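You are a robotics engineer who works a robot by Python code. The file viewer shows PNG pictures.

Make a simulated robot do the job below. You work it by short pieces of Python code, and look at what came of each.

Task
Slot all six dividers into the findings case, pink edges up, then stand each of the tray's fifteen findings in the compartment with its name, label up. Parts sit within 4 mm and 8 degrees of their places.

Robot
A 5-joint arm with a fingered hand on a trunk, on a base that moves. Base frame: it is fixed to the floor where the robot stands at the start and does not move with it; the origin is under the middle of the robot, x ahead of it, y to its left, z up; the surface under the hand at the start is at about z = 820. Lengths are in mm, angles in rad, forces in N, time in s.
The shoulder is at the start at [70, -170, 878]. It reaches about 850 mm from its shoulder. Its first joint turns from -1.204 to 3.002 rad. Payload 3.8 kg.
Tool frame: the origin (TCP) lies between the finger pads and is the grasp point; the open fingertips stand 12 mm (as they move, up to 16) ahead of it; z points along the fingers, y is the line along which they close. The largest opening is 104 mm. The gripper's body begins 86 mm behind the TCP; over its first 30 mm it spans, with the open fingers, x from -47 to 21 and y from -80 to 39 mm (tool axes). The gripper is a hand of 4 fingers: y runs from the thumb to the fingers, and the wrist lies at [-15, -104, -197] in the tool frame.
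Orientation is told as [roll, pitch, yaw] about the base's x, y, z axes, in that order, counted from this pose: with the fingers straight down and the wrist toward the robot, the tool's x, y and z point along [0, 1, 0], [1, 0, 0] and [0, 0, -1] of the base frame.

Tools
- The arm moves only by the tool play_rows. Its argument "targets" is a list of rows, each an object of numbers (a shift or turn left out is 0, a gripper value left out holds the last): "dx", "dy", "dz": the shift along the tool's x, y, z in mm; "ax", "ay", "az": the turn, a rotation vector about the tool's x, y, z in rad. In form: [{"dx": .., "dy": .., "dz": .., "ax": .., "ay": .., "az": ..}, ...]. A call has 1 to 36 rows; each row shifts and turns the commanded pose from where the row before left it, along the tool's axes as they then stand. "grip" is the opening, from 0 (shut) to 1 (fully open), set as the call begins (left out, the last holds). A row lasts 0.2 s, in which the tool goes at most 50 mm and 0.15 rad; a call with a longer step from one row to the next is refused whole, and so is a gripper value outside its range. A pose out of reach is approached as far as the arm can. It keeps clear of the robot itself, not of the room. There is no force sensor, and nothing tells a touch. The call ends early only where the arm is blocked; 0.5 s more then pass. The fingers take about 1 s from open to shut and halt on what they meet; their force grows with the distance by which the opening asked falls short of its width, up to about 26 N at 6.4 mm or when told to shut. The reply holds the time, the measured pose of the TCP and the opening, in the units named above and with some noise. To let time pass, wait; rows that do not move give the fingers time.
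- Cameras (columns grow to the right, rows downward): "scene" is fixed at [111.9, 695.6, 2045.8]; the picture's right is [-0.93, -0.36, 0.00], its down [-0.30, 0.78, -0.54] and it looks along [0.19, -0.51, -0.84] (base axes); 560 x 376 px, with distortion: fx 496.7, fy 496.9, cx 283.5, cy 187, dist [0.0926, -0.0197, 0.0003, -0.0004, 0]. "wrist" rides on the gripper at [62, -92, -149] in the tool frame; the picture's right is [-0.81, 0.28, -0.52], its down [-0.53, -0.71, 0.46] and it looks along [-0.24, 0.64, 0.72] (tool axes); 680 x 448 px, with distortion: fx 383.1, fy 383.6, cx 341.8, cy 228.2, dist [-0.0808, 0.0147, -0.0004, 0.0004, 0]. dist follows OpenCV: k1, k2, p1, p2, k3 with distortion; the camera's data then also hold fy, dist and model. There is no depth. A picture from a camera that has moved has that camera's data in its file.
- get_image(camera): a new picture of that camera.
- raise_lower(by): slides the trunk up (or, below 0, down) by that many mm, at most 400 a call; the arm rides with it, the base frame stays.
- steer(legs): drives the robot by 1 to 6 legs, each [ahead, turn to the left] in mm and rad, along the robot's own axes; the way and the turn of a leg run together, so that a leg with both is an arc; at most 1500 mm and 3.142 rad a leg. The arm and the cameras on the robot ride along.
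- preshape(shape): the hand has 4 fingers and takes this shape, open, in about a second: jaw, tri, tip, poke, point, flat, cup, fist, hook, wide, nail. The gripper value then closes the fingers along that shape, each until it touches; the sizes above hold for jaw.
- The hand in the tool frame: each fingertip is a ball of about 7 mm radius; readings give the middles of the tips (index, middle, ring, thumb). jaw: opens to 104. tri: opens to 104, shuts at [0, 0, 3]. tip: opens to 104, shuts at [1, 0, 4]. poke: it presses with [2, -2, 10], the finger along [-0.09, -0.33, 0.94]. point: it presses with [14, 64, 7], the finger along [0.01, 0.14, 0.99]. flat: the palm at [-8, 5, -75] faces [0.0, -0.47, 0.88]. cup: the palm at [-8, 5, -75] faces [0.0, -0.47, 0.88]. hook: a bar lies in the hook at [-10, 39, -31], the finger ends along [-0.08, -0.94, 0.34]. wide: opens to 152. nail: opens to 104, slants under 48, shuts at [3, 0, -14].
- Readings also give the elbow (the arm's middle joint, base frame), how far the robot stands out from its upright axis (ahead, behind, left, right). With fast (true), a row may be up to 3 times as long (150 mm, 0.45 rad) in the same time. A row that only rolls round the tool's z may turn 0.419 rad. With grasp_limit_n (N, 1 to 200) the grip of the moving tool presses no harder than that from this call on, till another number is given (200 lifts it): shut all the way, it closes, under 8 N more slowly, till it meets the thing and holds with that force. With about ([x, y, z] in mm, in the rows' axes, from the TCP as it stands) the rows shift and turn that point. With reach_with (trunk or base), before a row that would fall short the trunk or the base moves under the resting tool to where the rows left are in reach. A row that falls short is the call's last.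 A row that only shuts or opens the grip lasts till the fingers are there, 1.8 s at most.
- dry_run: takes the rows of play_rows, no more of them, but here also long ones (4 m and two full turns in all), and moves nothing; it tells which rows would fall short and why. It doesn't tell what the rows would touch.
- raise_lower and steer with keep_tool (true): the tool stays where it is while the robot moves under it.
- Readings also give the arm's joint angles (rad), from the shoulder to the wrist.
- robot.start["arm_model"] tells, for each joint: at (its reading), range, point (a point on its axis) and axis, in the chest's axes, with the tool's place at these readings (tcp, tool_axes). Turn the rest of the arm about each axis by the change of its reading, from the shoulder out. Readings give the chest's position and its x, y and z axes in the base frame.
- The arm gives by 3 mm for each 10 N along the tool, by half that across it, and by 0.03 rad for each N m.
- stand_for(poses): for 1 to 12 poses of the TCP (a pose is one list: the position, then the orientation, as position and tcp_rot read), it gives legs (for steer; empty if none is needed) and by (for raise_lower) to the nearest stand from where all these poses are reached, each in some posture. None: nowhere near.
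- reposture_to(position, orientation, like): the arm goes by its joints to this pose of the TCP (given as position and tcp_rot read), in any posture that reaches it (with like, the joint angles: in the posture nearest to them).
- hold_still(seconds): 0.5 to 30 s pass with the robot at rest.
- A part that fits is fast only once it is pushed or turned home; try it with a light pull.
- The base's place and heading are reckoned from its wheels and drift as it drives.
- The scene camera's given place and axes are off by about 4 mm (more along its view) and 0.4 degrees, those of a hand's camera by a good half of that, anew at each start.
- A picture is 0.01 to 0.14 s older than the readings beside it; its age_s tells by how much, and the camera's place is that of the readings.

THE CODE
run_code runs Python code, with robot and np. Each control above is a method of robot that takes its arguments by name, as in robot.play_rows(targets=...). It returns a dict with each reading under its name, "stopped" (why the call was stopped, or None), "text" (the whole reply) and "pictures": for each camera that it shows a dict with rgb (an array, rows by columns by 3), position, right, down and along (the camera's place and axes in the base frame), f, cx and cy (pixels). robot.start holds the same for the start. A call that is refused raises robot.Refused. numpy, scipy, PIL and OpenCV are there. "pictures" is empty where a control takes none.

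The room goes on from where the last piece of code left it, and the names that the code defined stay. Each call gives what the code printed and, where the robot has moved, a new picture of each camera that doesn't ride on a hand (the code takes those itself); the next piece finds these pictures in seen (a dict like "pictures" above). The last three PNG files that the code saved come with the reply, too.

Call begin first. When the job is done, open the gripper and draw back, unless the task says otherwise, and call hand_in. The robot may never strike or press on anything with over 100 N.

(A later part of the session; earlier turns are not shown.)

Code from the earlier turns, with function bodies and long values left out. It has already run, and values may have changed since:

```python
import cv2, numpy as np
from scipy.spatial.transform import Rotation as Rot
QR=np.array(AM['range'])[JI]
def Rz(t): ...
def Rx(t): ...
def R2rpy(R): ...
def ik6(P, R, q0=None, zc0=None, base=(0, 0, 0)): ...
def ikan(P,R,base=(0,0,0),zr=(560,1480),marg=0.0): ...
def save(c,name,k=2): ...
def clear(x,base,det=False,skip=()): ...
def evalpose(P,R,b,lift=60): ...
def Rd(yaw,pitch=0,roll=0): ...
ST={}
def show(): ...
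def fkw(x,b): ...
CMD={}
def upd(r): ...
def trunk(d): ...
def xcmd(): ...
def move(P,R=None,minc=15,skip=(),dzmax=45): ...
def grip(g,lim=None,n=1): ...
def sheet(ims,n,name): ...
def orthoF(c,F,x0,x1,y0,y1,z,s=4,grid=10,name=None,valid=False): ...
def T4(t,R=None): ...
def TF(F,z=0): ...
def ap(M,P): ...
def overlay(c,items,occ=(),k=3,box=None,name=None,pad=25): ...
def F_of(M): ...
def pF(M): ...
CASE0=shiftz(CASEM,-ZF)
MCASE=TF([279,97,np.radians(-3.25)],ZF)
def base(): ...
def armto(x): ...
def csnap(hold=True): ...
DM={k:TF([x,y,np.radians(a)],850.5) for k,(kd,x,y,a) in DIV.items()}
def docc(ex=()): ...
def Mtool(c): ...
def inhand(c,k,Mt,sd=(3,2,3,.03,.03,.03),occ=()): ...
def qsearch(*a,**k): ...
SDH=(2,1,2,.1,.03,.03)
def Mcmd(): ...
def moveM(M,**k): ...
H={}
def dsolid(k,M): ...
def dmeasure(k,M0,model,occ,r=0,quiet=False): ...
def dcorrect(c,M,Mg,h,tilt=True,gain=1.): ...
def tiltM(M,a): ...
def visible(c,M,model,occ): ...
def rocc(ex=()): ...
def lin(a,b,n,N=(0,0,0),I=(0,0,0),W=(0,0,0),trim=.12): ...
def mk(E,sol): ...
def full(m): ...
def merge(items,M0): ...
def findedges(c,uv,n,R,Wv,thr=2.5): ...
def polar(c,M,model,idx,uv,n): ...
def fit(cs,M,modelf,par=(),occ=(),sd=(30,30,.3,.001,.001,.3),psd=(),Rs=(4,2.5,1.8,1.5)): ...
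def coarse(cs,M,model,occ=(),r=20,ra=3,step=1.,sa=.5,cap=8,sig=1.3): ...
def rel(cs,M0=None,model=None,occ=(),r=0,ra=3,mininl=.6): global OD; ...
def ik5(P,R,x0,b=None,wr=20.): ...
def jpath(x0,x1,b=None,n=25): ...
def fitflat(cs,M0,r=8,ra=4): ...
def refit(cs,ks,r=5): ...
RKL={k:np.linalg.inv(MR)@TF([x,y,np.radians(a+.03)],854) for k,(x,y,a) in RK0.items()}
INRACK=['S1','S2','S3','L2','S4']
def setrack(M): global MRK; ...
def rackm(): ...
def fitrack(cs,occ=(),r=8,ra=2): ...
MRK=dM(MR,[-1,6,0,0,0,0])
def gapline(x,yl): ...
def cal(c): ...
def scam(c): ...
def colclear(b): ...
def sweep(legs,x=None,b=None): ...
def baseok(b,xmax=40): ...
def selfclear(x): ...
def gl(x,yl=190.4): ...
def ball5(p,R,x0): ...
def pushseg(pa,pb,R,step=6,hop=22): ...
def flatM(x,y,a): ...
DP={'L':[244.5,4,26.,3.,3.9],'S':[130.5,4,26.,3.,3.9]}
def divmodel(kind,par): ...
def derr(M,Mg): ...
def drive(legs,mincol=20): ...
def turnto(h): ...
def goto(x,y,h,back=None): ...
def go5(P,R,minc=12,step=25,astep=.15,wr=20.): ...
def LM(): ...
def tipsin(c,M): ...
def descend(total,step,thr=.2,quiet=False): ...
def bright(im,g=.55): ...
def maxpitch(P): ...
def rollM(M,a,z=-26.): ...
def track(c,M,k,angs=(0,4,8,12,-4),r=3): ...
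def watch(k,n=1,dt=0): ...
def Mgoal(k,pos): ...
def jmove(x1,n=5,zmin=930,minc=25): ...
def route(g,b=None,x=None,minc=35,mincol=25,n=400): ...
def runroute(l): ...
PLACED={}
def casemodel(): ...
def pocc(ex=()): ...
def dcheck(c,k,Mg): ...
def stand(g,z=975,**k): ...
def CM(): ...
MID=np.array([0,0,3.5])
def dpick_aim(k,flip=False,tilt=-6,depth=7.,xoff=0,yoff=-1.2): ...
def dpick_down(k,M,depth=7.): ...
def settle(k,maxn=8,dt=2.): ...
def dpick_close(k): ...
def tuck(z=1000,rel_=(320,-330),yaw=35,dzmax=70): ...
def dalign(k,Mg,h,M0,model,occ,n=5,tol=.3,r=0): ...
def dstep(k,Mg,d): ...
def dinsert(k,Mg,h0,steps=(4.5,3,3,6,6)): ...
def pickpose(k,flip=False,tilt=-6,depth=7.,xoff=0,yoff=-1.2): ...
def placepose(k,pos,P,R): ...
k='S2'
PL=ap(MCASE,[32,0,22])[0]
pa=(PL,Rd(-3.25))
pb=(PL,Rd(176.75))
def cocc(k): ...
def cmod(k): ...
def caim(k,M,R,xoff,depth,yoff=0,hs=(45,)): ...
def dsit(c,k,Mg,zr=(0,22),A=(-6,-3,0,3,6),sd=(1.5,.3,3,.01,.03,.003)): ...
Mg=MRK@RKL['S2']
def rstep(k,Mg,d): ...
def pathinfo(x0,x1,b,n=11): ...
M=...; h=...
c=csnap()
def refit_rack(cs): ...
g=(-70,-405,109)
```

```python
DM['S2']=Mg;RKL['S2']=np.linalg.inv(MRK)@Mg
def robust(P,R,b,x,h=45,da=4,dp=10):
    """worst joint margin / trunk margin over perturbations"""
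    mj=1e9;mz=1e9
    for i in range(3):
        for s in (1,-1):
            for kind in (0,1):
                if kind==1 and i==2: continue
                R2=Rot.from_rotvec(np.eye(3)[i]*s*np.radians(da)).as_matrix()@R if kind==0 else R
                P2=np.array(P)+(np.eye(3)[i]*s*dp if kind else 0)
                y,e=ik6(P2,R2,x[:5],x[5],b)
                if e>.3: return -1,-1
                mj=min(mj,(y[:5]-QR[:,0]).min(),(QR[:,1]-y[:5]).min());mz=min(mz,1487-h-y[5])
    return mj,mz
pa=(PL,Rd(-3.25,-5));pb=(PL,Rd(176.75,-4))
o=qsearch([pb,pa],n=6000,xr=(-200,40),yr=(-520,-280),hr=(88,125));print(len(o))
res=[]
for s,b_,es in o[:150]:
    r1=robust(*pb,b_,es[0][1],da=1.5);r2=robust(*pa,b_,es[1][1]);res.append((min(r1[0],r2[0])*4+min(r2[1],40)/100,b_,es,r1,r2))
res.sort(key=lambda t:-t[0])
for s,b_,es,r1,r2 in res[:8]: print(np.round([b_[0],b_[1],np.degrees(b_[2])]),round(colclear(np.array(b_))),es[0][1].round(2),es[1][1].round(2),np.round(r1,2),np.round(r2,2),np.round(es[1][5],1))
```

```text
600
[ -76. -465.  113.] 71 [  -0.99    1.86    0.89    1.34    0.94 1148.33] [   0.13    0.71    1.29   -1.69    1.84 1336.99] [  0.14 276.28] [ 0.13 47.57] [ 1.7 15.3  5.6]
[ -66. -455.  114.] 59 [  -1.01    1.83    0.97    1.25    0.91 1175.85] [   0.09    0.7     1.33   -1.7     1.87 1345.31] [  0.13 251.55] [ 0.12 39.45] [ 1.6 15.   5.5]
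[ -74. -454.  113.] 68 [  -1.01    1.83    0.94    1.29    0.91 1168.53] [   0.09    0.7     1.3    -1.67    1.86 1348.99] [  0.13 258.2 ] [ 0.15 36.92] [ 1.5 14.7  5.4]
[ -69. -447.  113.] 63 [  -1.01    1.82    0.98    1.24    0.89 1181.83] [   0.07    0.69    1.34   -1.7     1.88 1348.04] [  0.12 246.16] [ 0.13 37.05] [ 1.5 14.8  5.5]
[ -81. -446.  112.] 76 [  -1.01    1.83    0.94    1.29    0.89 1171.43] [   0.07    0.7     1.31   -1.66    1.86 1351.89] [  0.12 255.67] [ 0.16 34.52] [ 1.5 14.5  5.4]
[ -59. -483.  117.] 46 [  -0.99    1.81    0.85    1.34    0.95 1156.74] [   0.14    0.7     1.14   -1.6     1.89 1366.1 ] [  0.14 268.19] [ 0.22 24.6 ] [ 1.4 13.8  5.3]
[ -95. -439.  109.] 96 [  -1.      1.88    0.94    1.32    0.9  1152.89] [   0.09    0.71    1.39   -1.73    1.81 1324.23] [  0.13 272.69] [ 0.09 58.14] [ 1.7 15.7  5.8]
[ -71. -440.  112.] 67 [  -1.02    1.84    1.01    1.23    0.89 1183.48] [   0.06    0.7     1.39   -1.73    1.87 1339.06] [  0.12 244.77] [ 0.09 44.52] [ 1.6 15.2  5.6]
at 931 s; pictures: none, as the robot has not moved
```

```python
grip(.07,n=3)
trunk(30);move(np.array([300,100,960.]),Rd(110),dzmax=70)
l=route((-76,-455,112.5),minc=60);print(np.round(l,2),sweep(l));runroute(l);show()
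move(PL+[0,0,85],Rd(176.75,-4),dzmax=70);c=csnap();save(c,'w.png',1.5)
c=rel([c],MCASE,CASE0,pocc(),r=25,ra=3)[0];overlay(c,[(MCASE,CM())],k=2,name='o.png');show()
```

```text
[[   0.      0.3 ]
 [-326.49    0.  ]
 [   0.      0.24]] (np.float64(216.09474705710636), np.float64(70.9320342052682), array([ -76.   , -455.   ,    1.963]))
tcp [168.543 -33.552 958.9  ] rpy [ -0.1   0.1 144.4] open 9.5 base [ -74.5 -454.6  112.8] q [  -1.019    1.471    1.88    -0.016    1.054 1434.8  ] t 945.7
rel [-2.7   2.06  0.43  0.51] score 0.90 518 0.93 0.14
tcp [312.652  94.56  933.8  ] rpy [  0.1  -3.9 179.7] open 9.5 base [ -77.5 -452.2  112.3] q [  -1.005    1.843    0.941    1.288    0.913 1250.5  ] t 956.1
at 956 s; pictures: scene, w.png, o.png
```

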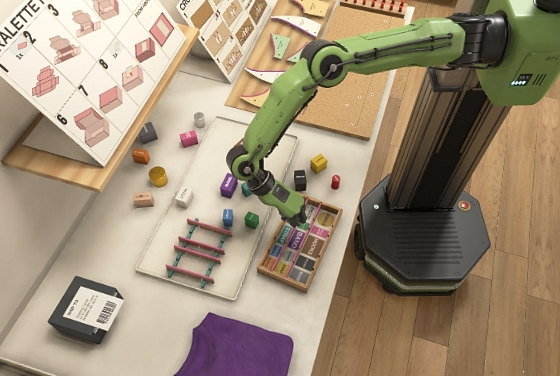

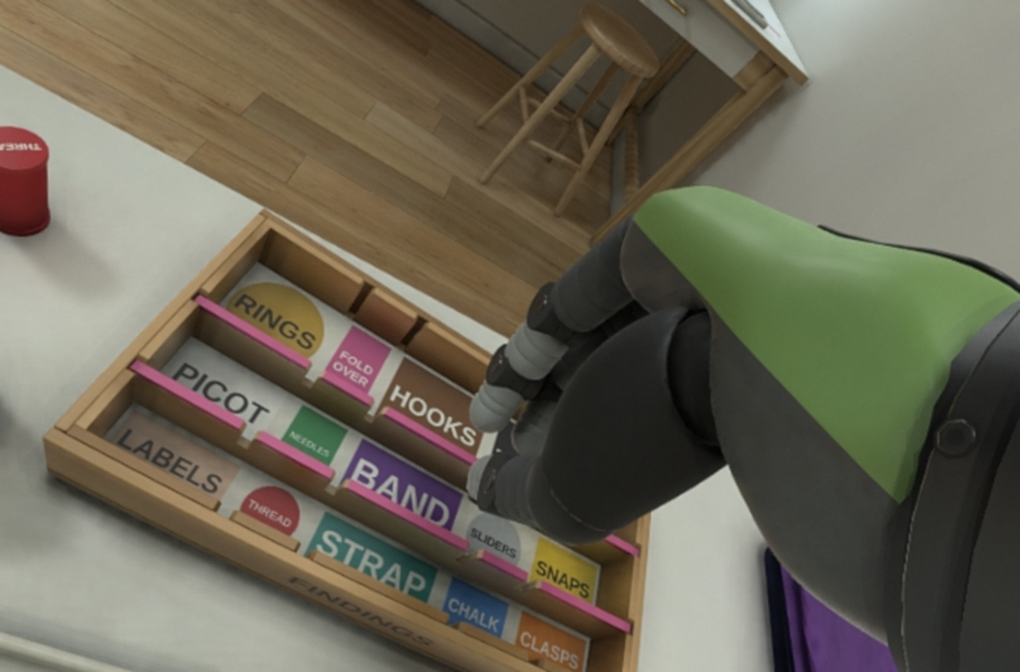

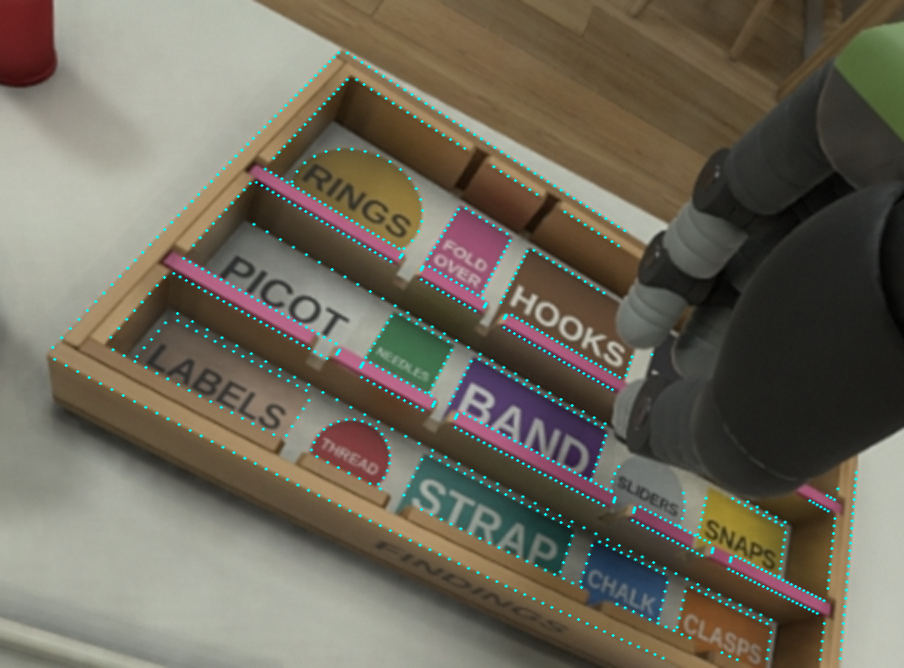

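```python
k='L1';ML=Mgoal('L1',32)@T4([0,0,0],Rz(np.pi));PLACED.pop('L1')
c=caim(k,ML,Rd(176.75,-4),0,10,yoff=-.7,hs=())
ML,_,inf=fit([c],ML,divmodel('L',DP['L']),occ=cocc(k),sd=(1,.5,.4,.02,.003,.003),Rs=(3,2,1.5));print(pF(ML),inf)
print(tipsin(c,ML))
trunk(-12);descend(9,3,thr=.4);c=rel([csnap()],MCASE,cmod(k),[dsolid(k,ML)])[0];print(tipsin(c,ML)[[0,1,3]],tipsin(c,MCASE)[[0,1,3]])
overlay(c,[(ML,divmodel('L',DP['L']))],occ=cocc(k),k=2,name='o.png')
```

```text
rel [ 0.5  -0.06  0.7  -0.19] score 0.00 665 0.9 0.29
 aim [-0.31  0.17  0.  ] [[8.7, -10.6, 11.7], [-8.9, -11.5, 10.9], [0.4, 11.7, 11.2]]
[310.74  94.94 853.72 -93.21] {'n': 210, 'inl': 0.83, 'med': 0.12, 'sd': array([0.177, 0.116, 0.263, 0.003, 0.002, 0.002])}
[[  8.5 -10.4  11.7]
 [ -9.1 -11.3  10.8]
 [-24.6  10.9  68.3]
 [  0.1  11.9  11.1]]
  z 853.1 dz -1.0 [0. 0. 0.]
  z 850.1 dz -0.9 [0. 0. 0.]
  z 847.1 dz -1.1 [-0.11  0.01  0.01]
rel [0.52 0.31 0.52 0.11] score 0.00 581 0.92 0.33
[[  8.3  -9.9 -10.2]
 [ -9.3 -10.7 -11.1]
 [ -0.1  12.5 -10.8]] [[22.  -8.6 15.9]
 [21.1  9.  15. ]
 [44.3 -0.2 15.3]]
at 962 s; pictures: scene, o.png
```

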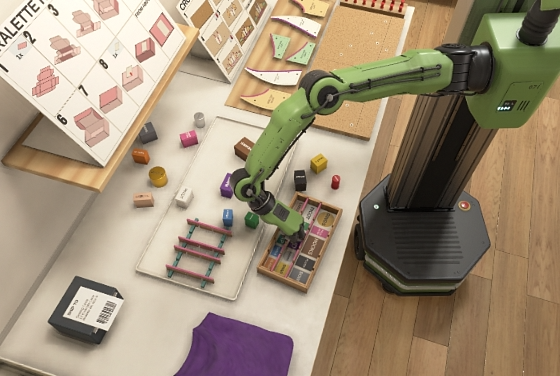

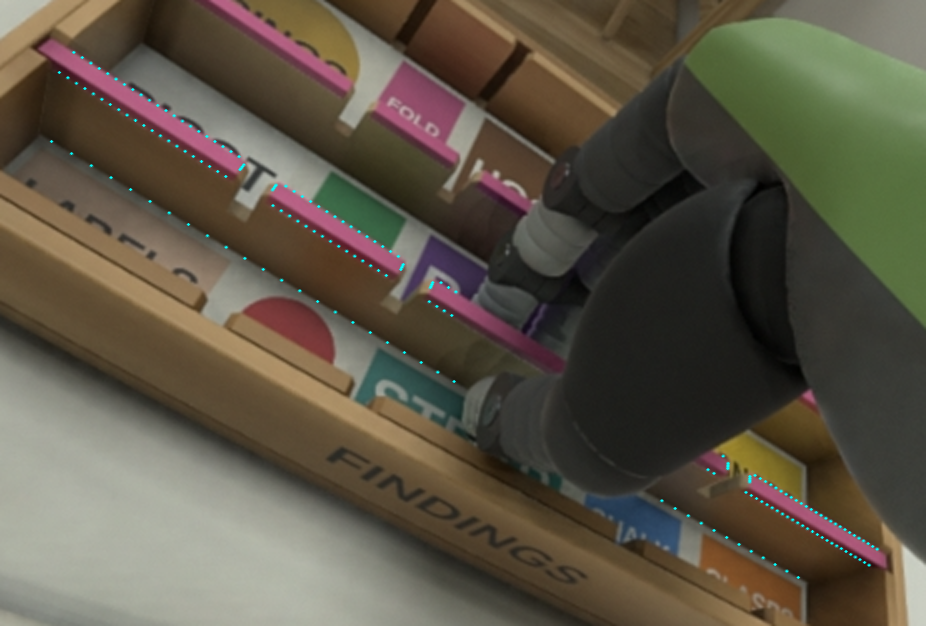

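```python
H['Mt']=np.linalg.inv(Mtool(c))@ML;grip(.02,lim=5,n=3);upd(robot.hold_still(seconds=2));c,M=watch(k);trunk(3);c,M=settle(k)
for d in (5,8,8,10):
    trunk(d);c,M=watch(k)
    if H['Mt'][2,3]>-1: print('slipping');break
overlay(c,[(M,divmodel('L',DP['L']))],k=2,name='o.png')
```

```text
in hand [ 0.03  1.3  -6.56] rot [ 4.53  0.53 -0.5 ] 240 0.85 0.15 [0.144 0.104 0.182]
     t 965.9 2.7 [[8.4, 8.7, 4.1], [-8.8, 9.0, 3.3], [-24.7, -7.0, -60.2], [-0.2, -9.0, 2.4]]
in hand [-0.07  1.46 -5.44] rot [ 5.08  0.7  -0.44] 240 0.82 0.18 [0.157 0.097 0.197]
     t 981.0 1.4 [[9.3, 8.5, 4.0], [-7.8, 8.2, 4.1], [-24.1, -7.3, -55.8], [0.6, -9.2, 2.6]]
in hand [ 0.59 -0.39 -5.04] rot [ 4.45 -0.58 -0.35] 242 0.84 0.2 [0.147 0.104 0.183]
     t 982.4 1.7 [[9.3, 8.5, 4.0], [-7.8, 8.2, 4.1], [-24.1, -7.3, -55.8], [0.6, -9.2, 2.6]]
in hand [ 0.66 -0.62 -4.57] rot [ 1.24 -0.27  0.02] 243 0.88 0.16 [0.139 0.095 0.175]
     t 983.7 1.7 [[9.3, 8.2, 4.7], [-7.5, 9.1, 2.4], [-24.1, -7.3, -55.8], [0.6, -9.2, 2.6]]
in hand [ 0.62 -0.62 -4.45] rot [ 1.62 -0.85 -0.06] 243 0.89 0.14 [0.105 0.086 0.13 ]
     t 985.0 1.7 [[9.3, 8.2, 4.7], [-7.5, 9.1, 2.4], [-24.1, -7.3, -55.8], [0.6, -9.2, 2.6]]
in hand [ 0.46 -0.52 -4.45] rot [ 2.78 -0.36 -1.27] 243 0.98 0.12 [0.097 0.085 0.12 ]
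     t 986.4 1.7 [[8.8, 8.1, 3.7], [-7.5, 9.1, 2.4], [-24.1, -7.3, -55.8], [0.6, -9.2, 2.6]]
at 986 s; pictures: scene, o.png
```

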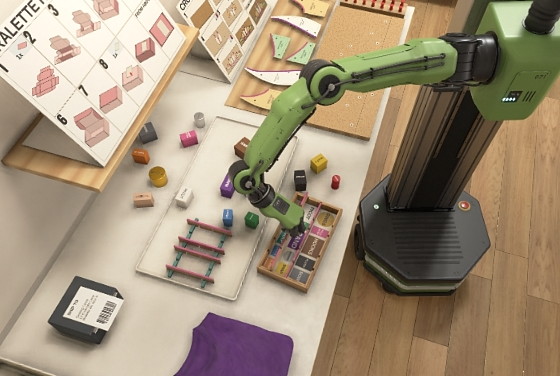

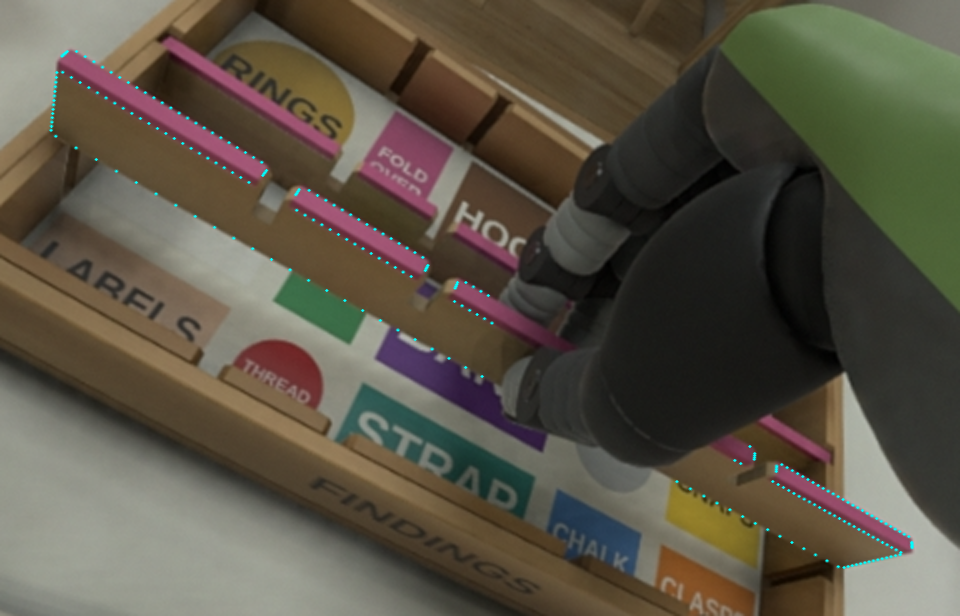

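```python
def heldpts(k):
    L=DP[k[0]][0]/2;return ap(H['Mt'],[[L,0,-26],[-L,0,-26],[L,0,0],[-L,0,0]])
def flipplan(x1,pts,zmin=890,n=8,verbose=True):
    x0=xcmd();b=base();X=[x0+(x1-x0)*t for t in np.linspace(0,1,n+1)];way=[];z=x0[5]
    def low(x): P,R=fkw(x,b);return (P+pts@R.T)[:,2].min()
    need=[]
    for a,e in zip(X[:-1],X[1:]):
        m=min(low(np.r_[(a+(e-a)*t)[:5],0]) for t in np.linspace(0,1,5));need.append(zmin-m)
    cmin=1e9
    for i,(a,e) in enumerate(zip(X[:-1],X[1:])):
        if need[i]>z or need[i]<z-70: z=max(need[i:i+2])
        if z>1485: raise RuntimeError('trunk')
        for t in np.linspace(0,1,4):
            x=np.r_[(a+(e-a)*t)[:5],z];cmin=min(cmin,clear(x,b),selfclear(x))
        way.append(np.r_[e[:5],z]);P,R=fkw(way[-1],b)
        if verbose: print('  ',P.round(0),'zc %.0f low %.0f tilt %.0f c %.0f'%(z,low(way[-1]),np.degrees(np.arccos(-R[2,2])),cmin))
    return way,cmin
def fliprun(way):
    for x in way: trunk(x[5]-CMD['zc']);armto(x)
def solveto(T,near=None):
    X=ikan(T[:3,3],T[:3,:3],base(),zr=(1000,1487))
    if not X: raise RuntimeError('no ik')
    X.sort(key=lambda x:np.abs(x[:5]-(xcmd() if near is None else near)[:5]).max());x,e=ik6(T[:3,3],T[:3,:3],X[0][:5],X[0][5],base());assert e<.3;return x
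Mg=Mgoal('L1',32);T=T4([0,0,60])@Mg@np.linalg.inv(H['Mt']);print(np.degrees(R2rpy(T[:3,:3])))
x1=solveto(T);print(x1.round(2));way,cm=flipplan(x1,heldpts(k))
```

```text
[ 0.394 -2.777 -4.527]
[   0.12    0.67    1.2    -1.59    1.87 1433.44]
   [357. 140. 963.] zc 1296 low 918 tilt 11 c 154
   [406. 171. 947.] zc 1296 low 890 tilt 19 c 148
   [449. 184. 964.] zc 1333 low 908 tilt 23 c 146
   [478. 180. 935.] zc 1333 low 890 tilt 24 c 146
   [482. 164. 955.] zc 1391 low 926 tilt 22 c 146
   [455. 141. 915.] zc 1391 low 890 tilt 17 c 146
   [396. 117. 928.] zc 1437 low 899 tilt 10 c 146
   [312.  95. 913.] zc 1437 low 891 tilt 3 c 127
at 986 s; pictures: none, as the robot has not moved
```

```python
way,cm=flipplan(x1,heldpts(k),zmin=902,verbose=False);fliprun(way);c,M=dmeasure(k,MCASE,CM(),[],r=8);print(*[a.round(2) for a in derr(M,Mg)]);show()
overlay(c,[(M,divmodel('L',DP['L'])),(MCASE,CM())],occ=[dsolid(k,M)],k=2,name='o.png')
```

```text
in hand [ 0.53 -0.53 -1.17] rot [ 3.95 -0.01 -1.48] 247 0.98 0.09 [0.096 0.082 0.124]
rel [-0.07 -0.03  0.36  0.  ] score 0.95 681 0.9 0.15
[ 0.31  0.61 71.94] [ 0.91 -0.45  0.26]
tcp [310.769  95.641 924.6  ] rpy [ 0.4 -2.9 -1.2] open 1.7 base [ -77.8 -452.7  112.3] q [   0.119    0.667    1.204   -1.587    1.868 1449.7  ] t 1001.5
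at 1002 s; pictures: scene, o.png
```

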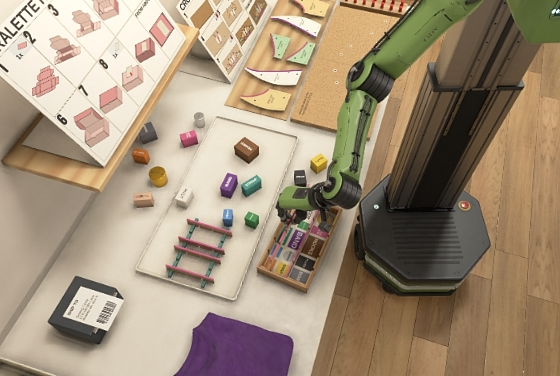

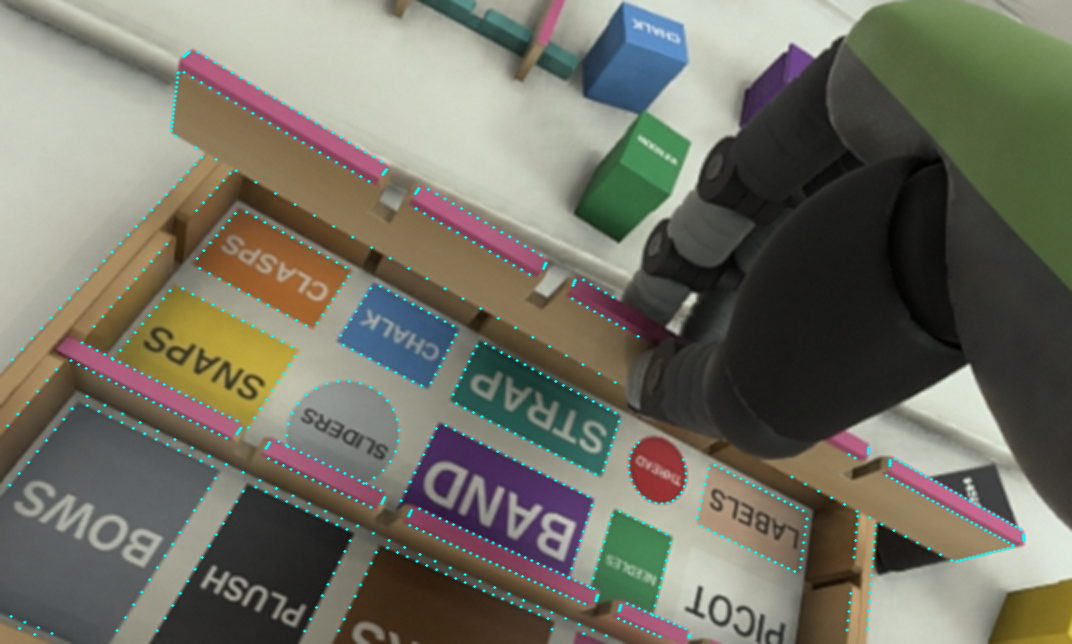

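```python
dcorrect(c,M,Mg,32.5,tilt=False,gain=1)
c,M,ok=dalign(k,Mg,31,MCASE,CM(),[],n=3,tol=.55);print(ok)
bc,rv=derr(M,Mg)
if abs(bc[0])<.8 and abs(bc[1])+abs(rv[2])*2.13<1.5:
    c,M,ok=dinsert(k,Mg,bc[2],steps=(5,4,6,6));print(ok)
overlay(c,[(M,divmodel('L',DP['L'])),(MCASE,CM())],occ=[dsolid(k,M)],k=2,name='o.png')
```

```text
in hand [ 0.41 -0.56 -1.37] rot [ 4.01  0.1  -1.57] 248 0.93 0.2 [0.117 0.113 0.154]
rel [-0.41  0.41  0.86  0.06] score 0.00 661 0.92 0.18
 err [-0.31 -0.38 32.39] rot [ 1.   -0.07 -0.16] worst y 0.71 open 1.7
in hand [ 0.42 -0.56 -1.4 ] rot [ 3.93  0.08 -1.56] 248 0.92 0.19 [0.114 0.105 0.151]
rel [ 0.15  0.28  0.89 -0.05] score 0.00 659 0.92 0.19
 err [-0.17 -0.65 31.25] rot [ 1.   -0.09 -0.16] worst y 0.99 open 1.7
in hand [ 0.42 -0.56 -1.4 ] rot [ 3.93  0.08 -1.56] 248 0.94 0.18 [0.113 0.109 0.15 ]
rel [ 0.26 -0.95  0.44 -0.02] score 0.00 668 0.92 0.18
 err [ 0.44  0.23 31.69] rot [ 1.02 -0.05  0.33] worst y 0.94 open 1.7
False
in hand [ 0.24 -0.59 -1.45] rot [ 4.21  0.5  -1.56] 248 0.92 0.18 [0.113 0.103 0.151]
rel [0.17 0.55 0.77 0.03] score 0.00 667 0.93 0.18
  => err [ 0.39  0.71 26.32] rot [ 1.28 -0.49  0.35] hand [0.05 0.15 0.08]
in hand [ 0.23 -0.6  -1.51] rot [ 4.55  0.54 -1.44] 248 0.91 0.17 [0.117 0.115 0.156]
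rel [0.05 0.06 0.88 0.04] score 0.00 661 0.93 0.19
  => err [ 0.57  0.51 22.2 ] rot [ 1.64 -0.54  0.23] hand [0.05 0.15 0.08]
in hand [ 0.18 -0.71 -1.71] rot [ 4.94  0.41 -1.42] 246 0.86 0.18 [0.137 0.131 0.185]
rel [-0.19 -0.63  0.6  -0.01] score 0.00 647 0.93 0.18
  => err [ 0.55  0.62 16.6 ] rot [ 2.   -0.42  0.22] hand [0.05 0.09 0.08]
in hand [ 0.36 -0.94 -1.9 ] rot [ 2.97  0.8  -1.63] 246 0.8 0.22 [0.18  0.118 0.252]
rel [-0.08  0.7   0.34 -0.09] score 0.00 679 0.9 0.21
  => err [ 0.81  0.37 10.82] rot [ 0.13 -0.8   0.45] hand [0.05 0.15 0.08]
True
at 1012 s; pictures: scene, o.png
```

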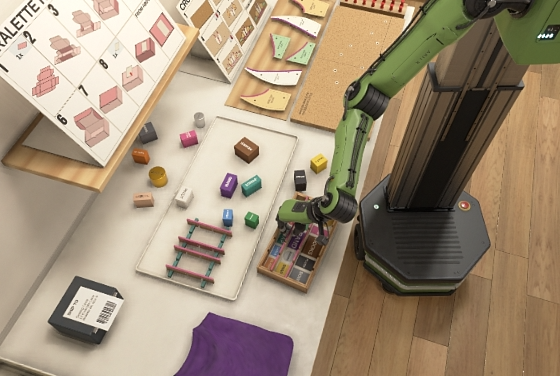

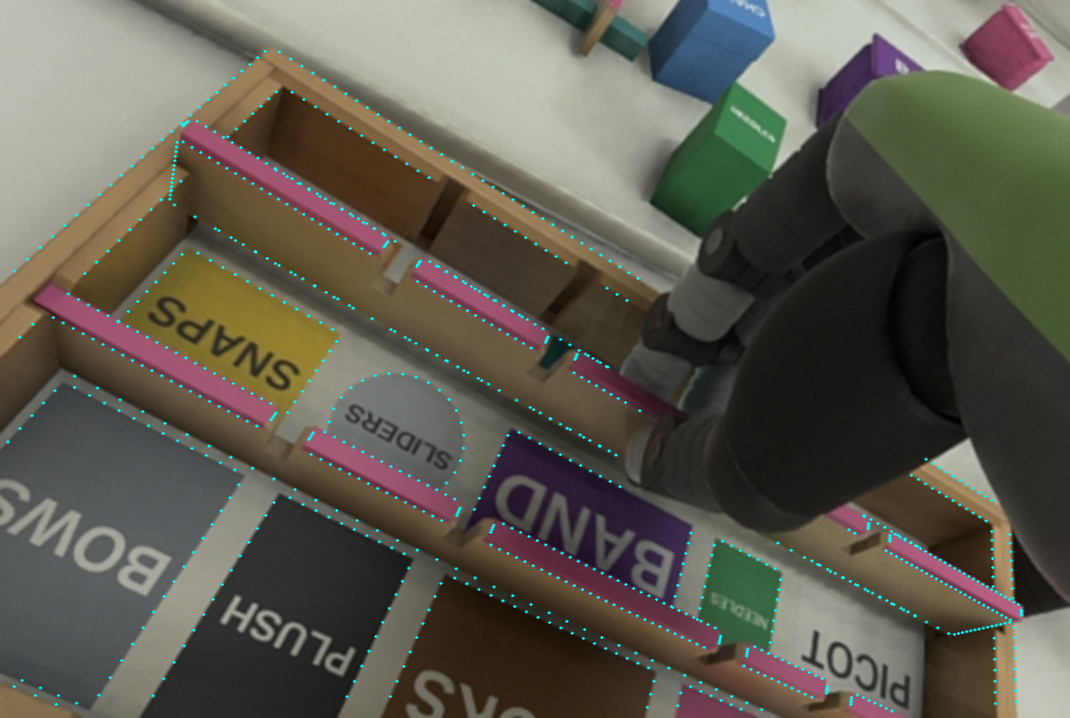

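```python
descend(7,3.5,thr=.4);grip(.1,n=4);trunk(12);c=csnap();trunk(35)
c,M=dcheck(csnap(),k,Mg);PLACED[k]=Mg
im=orthoF(c,F_of(MCASE),-25,70,-130,130,853.7,s=5,grid=10,name='o.png');save(c,'w.png',1.5)
```

```text
z 859.9 dz 0.2 [0. 0. 0.]
  z 856.4 dz -0.3 [0. 0. 0.]
rel [-0.68 -0.58  0.74  0.08] score 0.00 448 0.98 0.1
L1 sits [ 0.12 -0.45 -0.03] [0.24 0.08 0.05] 0.69 248
at 1018 s; pictures: scene, o.png, w.png
```

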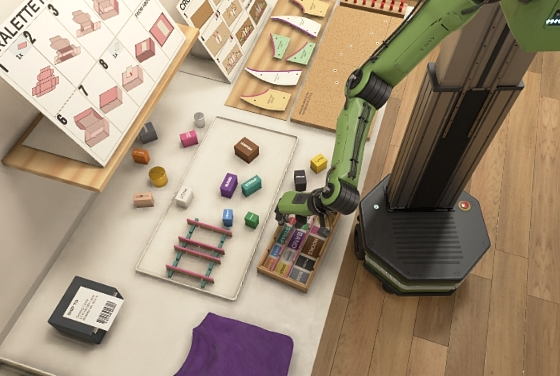

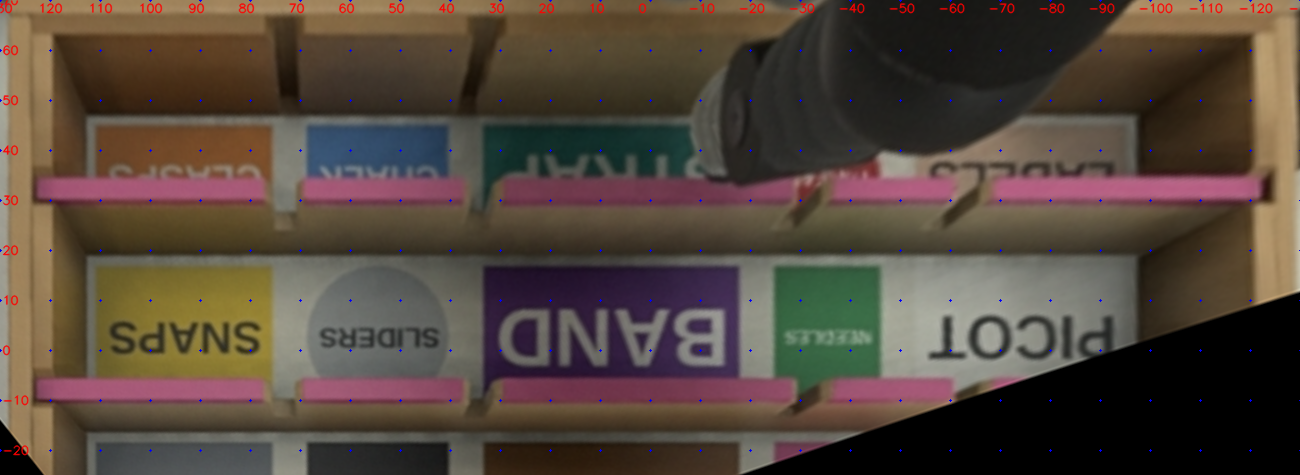

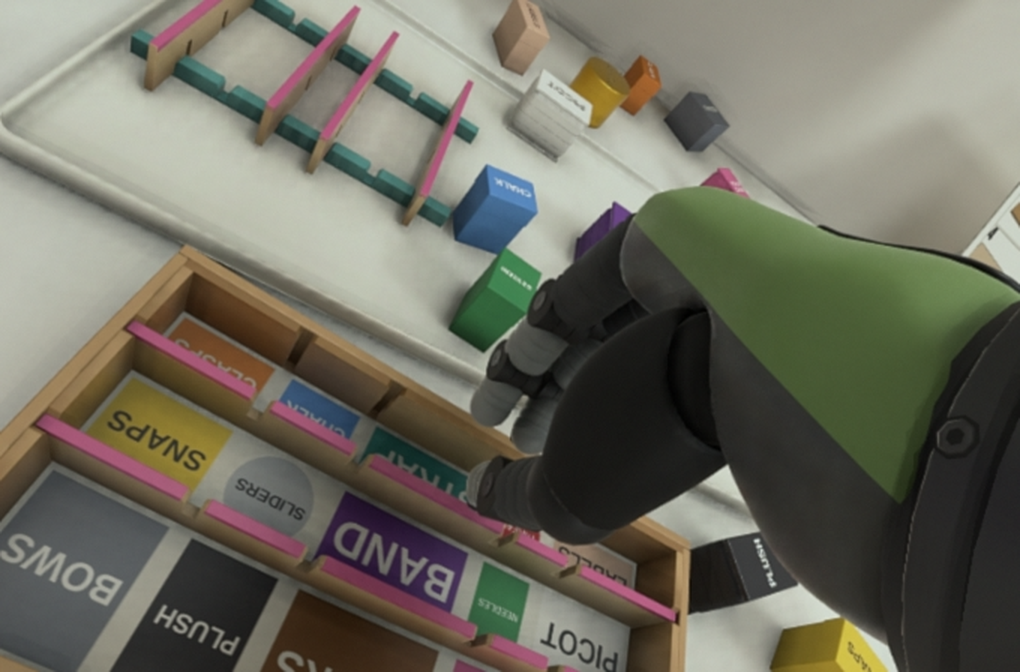

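```python
TIPS0=np.array([[0,0,12.],[0,30,10],[0,-30,10],[62,-92,-120]])
def goto(P,R,zmin=915,pts=None,near=None,minc=25,n=None,verbose=False):
    T=T4(P,R);x1=solveto(T,near);n=n or int(max(1,np.ceil(np.abs(x1-xcmd())[:5].max()/.4)))
    way,cm=flipplan(x1,TIPS0 if pts is None else pts,zmin=zmin,n=n,verbose=verbose)
    if cm<minc: raise RuntimeError('goto clearance %.0f'%cm)
    fliprun(way)
b=base();P=Rz(b[2])@[320,-330,985]+[b[0],b[1],0]
goto(P,Rd(np.degrees(b[2])+35),zmin=905,verbose=True);trunk(985-CMD['P'][2]);show()
l=route((-120,-130,83),minc=60);print(np.round(l,2),sweep(l));runroute(l);show()
move(np.array([285,60,925.]),Rd(87),dzmax=70);c=csnap();c=rel([c],MCASE,CM(),r=25,ra=3)[0];overlay(c,[(MCASE,CM())],k=2,name='o.png');show()
```

```text
[379. 131. 978.] zc 1440 low 960 tilt 14 c 127
   [ 339.  152. 1024.] zc 1440 low 1005 tilt 20 c 127
   [226. 110. 935.] zc 1353 low 920 tilt 15 c 127
   [106. -31. 917.] zc 1353 low 905 tilt 0 c 127
tcp [106.425 -31.437 984.8  ] rpy [  0.1  -0.1 150.7] open 9.2 base [ -77.6 -452.1  112.3] q [  -0.993    1.634    2.056   -0.131    1.129 1420.9  ] t 1026.8
[[  0.    -0.26]
 [324.89   0.  ]
 [  0.    -0.25]] (np.float64(212.89830589533915), np.float64(77.51180143725027), array([-120.   , -130.   ,    1.449]))
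tcp [243.89  141.854 985.2  ] rpy [  0.1  -0.1 121.4] open 9.2 base [-121.5 -135.7   83. ] q [  -0.993    1.632    2.058   -0.133    1.127 1419.8  ] t 1032.3
rel [ 0.77 -2.01  1.45 -0.15] score 0.94 938 0.93 0.19
tcp [284.856  61.977 925.2  ] rpy [ 0.   0.2 90.4] open 9.2 base [-121.3 -134.6   83.1] q [  -0.953    1.063    1.939   -0.319    1.005 1447.1  ] t 1037.4
at 1037 s; pictures: scene, o.png
```

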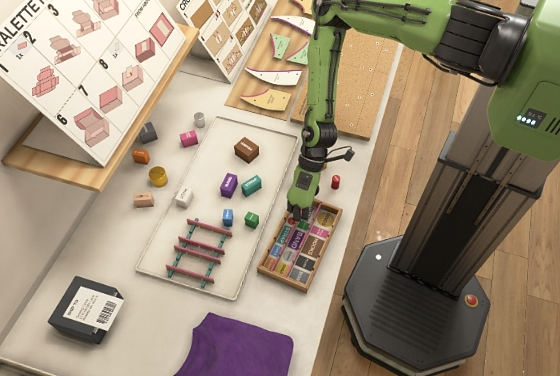

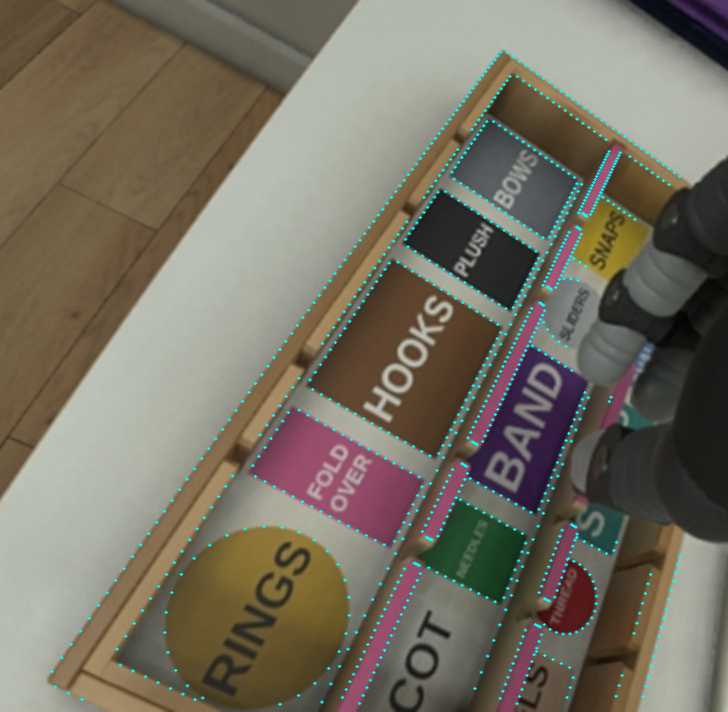

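```python
def raim(k,flip=False,tilt=-3,depth=9.,xoff=10.):
    if ST['shape']!='tri': upd(robot.preshape(shape='tri'))
    if abs(ST['opening']-7.5)>1.8: grip(.15,lim=5,n=3);grip(.075,n=3)
    for h in (50,depth+11):
        f=F_of(DM[k]);yaw=np.degrees(f[2])%180+90-(180 if flip else 0);R=Rd(yaw,tilt)
        G=ap(DM[k],[xoff,0,0])[0];G[2]=854-depth;P=G-R@MID
        move(P+[0,0,h],R,dzmax=30);c=csnap()
        if len(INRACK)>1 and h>40: setrack(TF(F_of(fitrack([c],r=5,ra=1)),854))
        M=DM[k]
        if h>40: M,s=coarse([c],M,divmodel(k[0],DP[k[0]]),docc([k]),r=4,ra=1,step=.5)
        M,_,inf=fit([c],M,divmodel(k[0],DP[k[0]]),occ=docc([k]),sd=(3,1.5,.3,.03,.003,.01),Rs=(4,3,2,1.5));print(' own',pF(M)-pF(DM[k]),inf['inl'],inf['n'])
        assert inf['inl']>.6
        DM[k]=M
    for i in range(2):
        tp=ap(Mtool(c),c['tips']);mid=(tp[0]+tp[1])/4+tp[3]/2
        Mv=TF(F_of(M),854);t=ap(np.linalg.inv(Mv),mid)[0];d=Mv[:3,:3]@[xoff-t[0],-t[1],0];d[2]=0;print(' aim',d.round(2),tipsin(c,Mv)[[0,1,3]].tolist())
        if np.linalg.norm(d)<.6: break
        move(CMD['P']+d,CMD['R']);c=csnap();M,_,inf=fit([c],M,divmodel(k[0],DP[k[0]]),occ=docc([k]),sd=(1,1,.3,.003,.003,.006),Rs=(3,2,1.5))
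    return c,M,t[2]+depth
def rdown(k,M,d):
    trunk(-(d-8));descend(8,4,thr=.45,quiet=True);c=csnap()
    M,_,inf=fit([c],M,divmodel(k[0],DP[k[0]]),occ=docc([k]),sd=(1,1,1,.01,.003,.006),Rs=(3,2,1.5));print(' tips',tipsin(c,M)[[0,1,3]].tolist(),inf['inl'])
    H['Mt']=np.linalg.inv(Mtool(c))@M;return c
def rclose(k):
    grip(.02,lim=5,n=3);upd(robot.hold_still(seconds=2));watch(k);trunk(2.5);c,M=settle(k,maxn=4,dt=1.5);trunk(8);c,M=watch(k);trunk(22);c,M=watch(k);INRACK.remove(k);DM.pop(k);return c,M
k='S2';a=pickpose(k,tilt=-2,xoff=10,yoff=0);move(a[0]+[0,0,75],a[1],dzmax=50)
c,M,d=raim(k,tilt=-2);im0=overlay(c,[(M,divmodel('S',DP['S']))],k=2,box=(100,100,500,448));c=rdown(k,M,d);c,M=rclose(k)
sheet([im0,overlay(c,[(M,divmodel('S',DP['S']))],k=2,box=(100,100,500,448))],2,'o.png')
```

```text
rack [520.06 226.08 853.86   0.11] 0.86 0.79 478
 own [-0.05  0.47  0.02 -0.1 ] 0.7 142
 own [-0.26 -0.09 -0.07  0.21] 0.92 106
 aim [-0.23 -0.06  0.  ] [[1.5, 13.3, 11.3], [18.3, 11.9, 10.8], [10.5, -12.5, 10.6]]
 tips [[1.9, 13.2, -8.9], [18.7, 11.8, -9.5], [10.9, -12.6, -9.8]] 0.98
in hand [10.61 -0.08 -5.21] rot [ 2.47 -0.14  0.18] 92 0.96 0.05 [0.212 0.493 0.719]
     t 1059.4 0.4 [[7.2, 7.7, 4.1], [-9.0, 7.9, 4.5], [-25.1, -7.1, -56.4], [-0.5, -8.9, 2.7]]
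in hand [10.77 -0.19 -4.82] rot [ 2.54 -1.08  0.  ] 92 0.93 0.07 [0.224 0.495 0.739]
     t 1064.9 0.4 [[7.2, 7.7, 4.1], [-9.0, 7.9, 4.5], [-25.1, -7.1, -56.4], [-0.5, -8.9, 2.7]]
in hand [10.8  -0.07 -4.62] rot [ 2.99 -1.2   0.03] 92 0.98 0.06 [0.226 0.48  0.713]
     t 1066.1 0.4 [[7.2, 7.7, 4.1], [-9.0, 7.9, 4.5], [-25.1, -7.1, -56.4], [-0.5, -8.9, 2.7]]
in hand [10.77 -0.43 -5.1 ] rot [ 2.11 -1.22  0.01] 93 1.0 0.04 [0.21  0.409 0.618]
     t 1067.6 0.4 [[7.2, 7.7, 4.1], [-9.0, 7.9, 4.5], [-25.1, -7.1, -56.4], [-0.5, -8.9, 2.7]]
at 1068 s; pictures: scene, o.png
```

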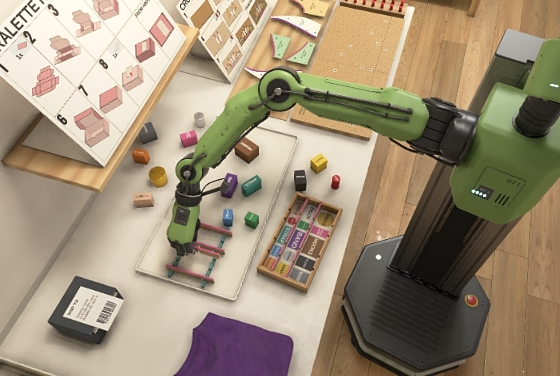

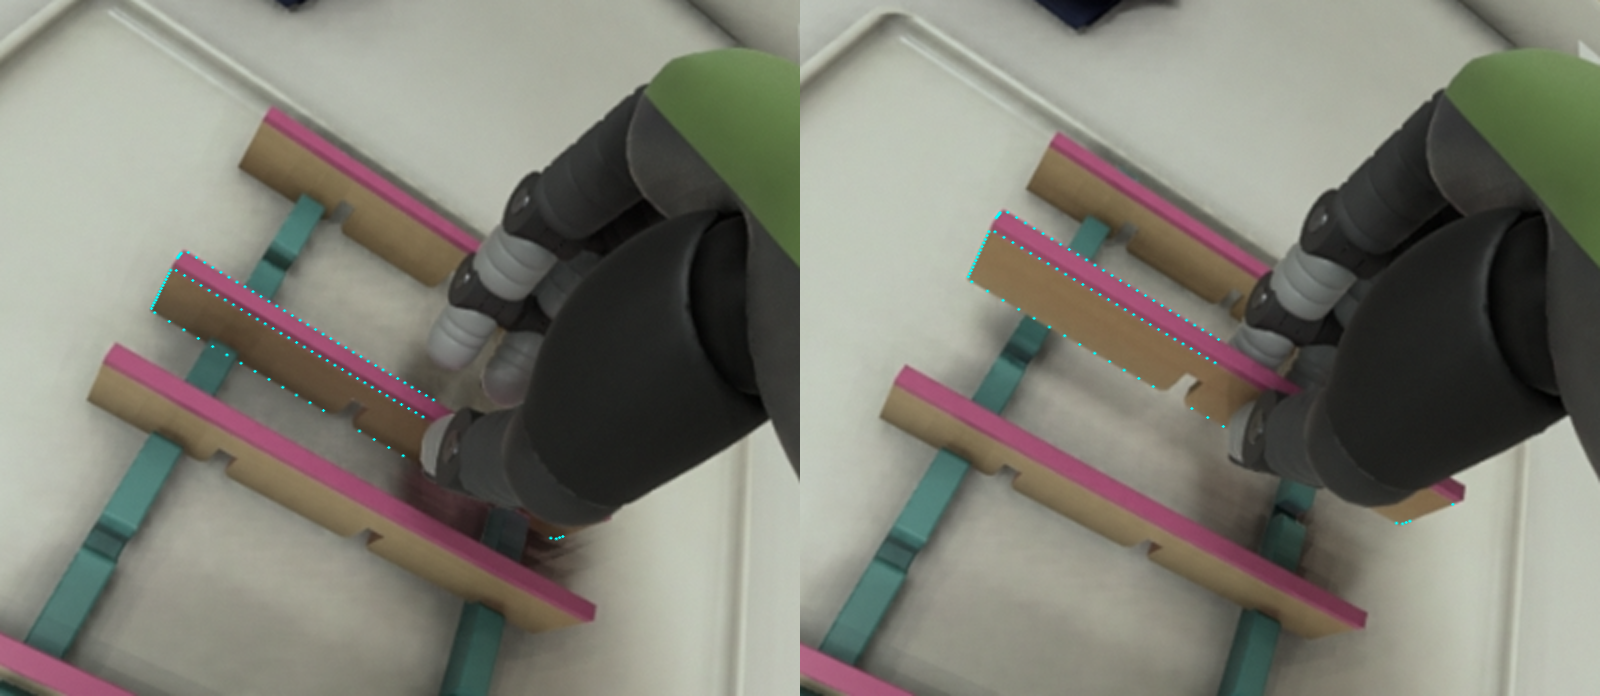

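```python
def dmeasure(k,M0,model,occ,r=0,quiet=False):
    c=csnap();Mt,M=inhand(c,k,H['Mt'],SDH,occ=cocc(k) if M0 is MCASE else ());H['Mt']=Mt
    c=rel([c],M0,model,list(occ)+[dsolid(k,M)],r=r)[0]
    return c,Mtool(c)@Mt
def splace(k,pos,go=True):
    Mg=Mgoal(k,pos)
    if go: moveM(T4([0,0,60])@Mg@np.linalg.inv(H['Mt']),dzmax=60)
    c,M=dmeasure(k,MCASE,CM(),[],r=6);print(*[a.round(2) for a in derr(M,Mg)])
    moveM(T4([0,0,35])@Mg@np.linalg.inv(H['Mt']))
    c,M,ok=dalign(k,Mg,31.5,MCASE,CM(),[],n=5,tol=.4);print('aligned',ok);bc,rv=derr(M,Mg)
    if ok or (abs(bc[0])<.6 and abs(bc[1])+abs(rv[2])*1.14<1.3):
        c,M,ok=dinsert(k,Mg,bc[2],steps=(5,4,6,4,4));print('inserted',ok)
    else: ok=False
    overlay(c,[(M,divmodel('S',DP['S'])),(MCASE,CM())],occ=[dsolid(k,M)]+cocc(k),k=2,name='o.png');print(tipsin(c,MCASE)[[0,1,3]].tolist())
    return c,M,Mg,ok
trunk(35);c,M,Mg,ok=splace(k,-65)
```

```text
in hand [10.61 -0.88 -5.54] rot [ 2.28 -1.22 -0.09] 98 0.95 0.12 [0.181 0.359 0.489]
rel [-0.3  -0.4   1.02 -0.01] score 0.92 899 0.93 0.2
[-0.22 -0.2  59.56] [ 0.01 -0.05  0.14]
in hand [10.66 -0.92 -5.6 ] rot [ 2.51 -1.04 -0.22] 96 0.97 0.13 [0.193 0.447 0.641]
rel [ 0.45  0.34  1.08 -0.03] score 0.00 864 0.92 0.2
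 err [-0.35 -0.18 33.9 ] rot [-0.23  0.14  0.3 ] worst y 0.51 open 0.3
in hand [10.74 -0.8  -5.39] rot [ 2.58 -1.3  -0.02] 99 0.95 0.13 [0.186 0.384 0.534]
rel [0.35 0.18 1.09 0.04] score 0.00 879 0.92 0.2
 err [-0.06 -0.31 31.41] rot [-0.21 -0.15 -0.46] worst y 0.84 open 0.3
aligned True
in hand [10.74 -0.78 -5.39] rot [ 2.63 -1.43  0.02] 98 0.95 0.14 [0.186 0.369 0.492]
rel [-1.27  0.23  1.07  0.07] score 0.00 884 0.89 0.22
  => err [ 0.28 -0.22 26.3 ] rot [-0.12 -0.36 -0.57] hand [ 0.13  0.05 -0.07]
in hand [10.73 -0.75 -5.37] rot [ 3.52 -1.52 -0.35] 89 0.94 0.1 [0.203 0.437 0.595]
rel [ 0.83 -0.59  1.46 -0.1 ] score 0.00 884 0.9 0.22
  => err [ 0.2   0.01 22.15] rot [-1.29 -0.34 -0.07] hand [-0.15  0.24  0.05]
in hand [10.7  -0.72 -5.26] rot [ 3.46 -1.35 -0.4 ] 82 0.98 0.06 [0.218 0.519 0.745]
rel [-0.21  0.33  0.97  0.06] score 0.00 904 0.89 0.22
  => err [ 0.43 -0.22 16.1 ] rot [-1.04 -0.23 -0.1 ] hand [-0.03  0.18  0.05]
in hand [10.84 -0.63 -4.98] rot [ 6.64 -1.66 -0.45] 77 0.97 0.06 [0.221 0.55  0.784]
rel [ 0.08 -0.19  0.95 -0.04] score 0.00 883 0.87 0.23
  => err [ 0.41 -1.11 11.74] rot [-4.12 -0.61 -0.08] hand [ 0.19  0.05 -0.19]
in hand [11.08 -0.61 -4.78] rot [ 2.27 -2.31 -0.03] 75 0.97 0.17 [0.257 0.574 0.826]
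rel [-0.14  0.4   0.96  0.  ] score 0.00 888 0.87 0.22
  => err [0.3  0.25 8.23] rot [ 0.22 -1.26 -0.54] hand [ 0.19  0.05 -0.19]
inserted True
[[2.4, -57.3, 25.8], [19.7, -56.1, 24.9], [11.1, -72.9, 26.2]]
at 1089 s; pictures: scene, o.png
```

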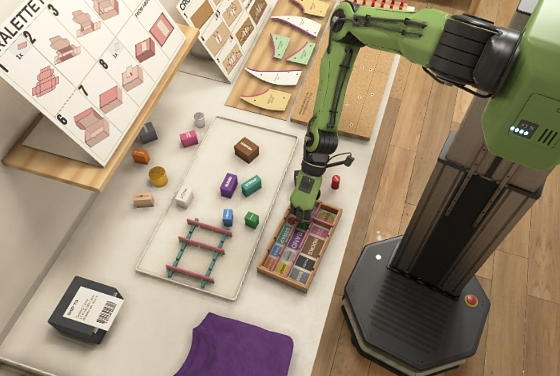

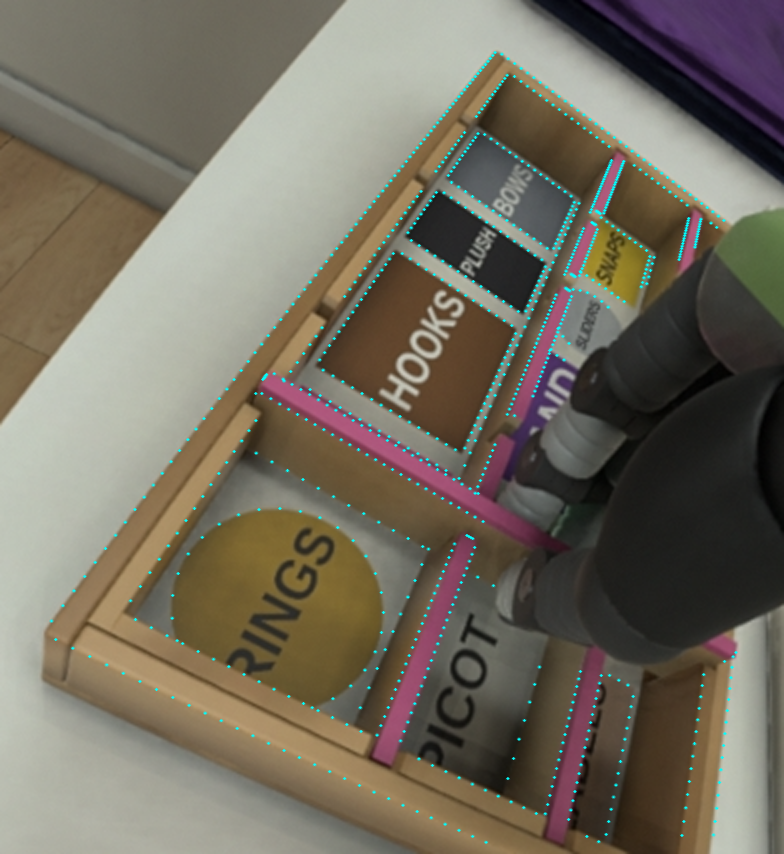

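```python
def srelease(k,Mg,more=3):
    if more: descend(more,more,thr=.5)
    grip(.11,n=4);trunk(12);trunk(33)
    f=np.degrees(np.arctan2(CMD['R'][1,1],CMD['R'][0,1]));s=1 if f>0 else -1
    c=csnap();c=rel([c],MCASE,CM(),[dsolid(k,Mg)])[0];M=dsit(c,k,Mg,(0,13),(-3,0,3))
    overlay(c,[(M,divmodel('S',DP['S']))],occ=cocc(k),k=3,name='o.png',pad=50);return c,M
c,M=srelease(k,Mg)
```

```text
z 854.5 dz -0.3 [-0.11  0.01  0.11]
rel [-0.08 -0.45  0.54  0.08] score 0.00 925 0.94 0.17
S2 sits [-1.27 -0.13  0.49] [-0.19 -0.31 -0.05] 0.56 95
at 1093 s; pictures: scene, o.png
```

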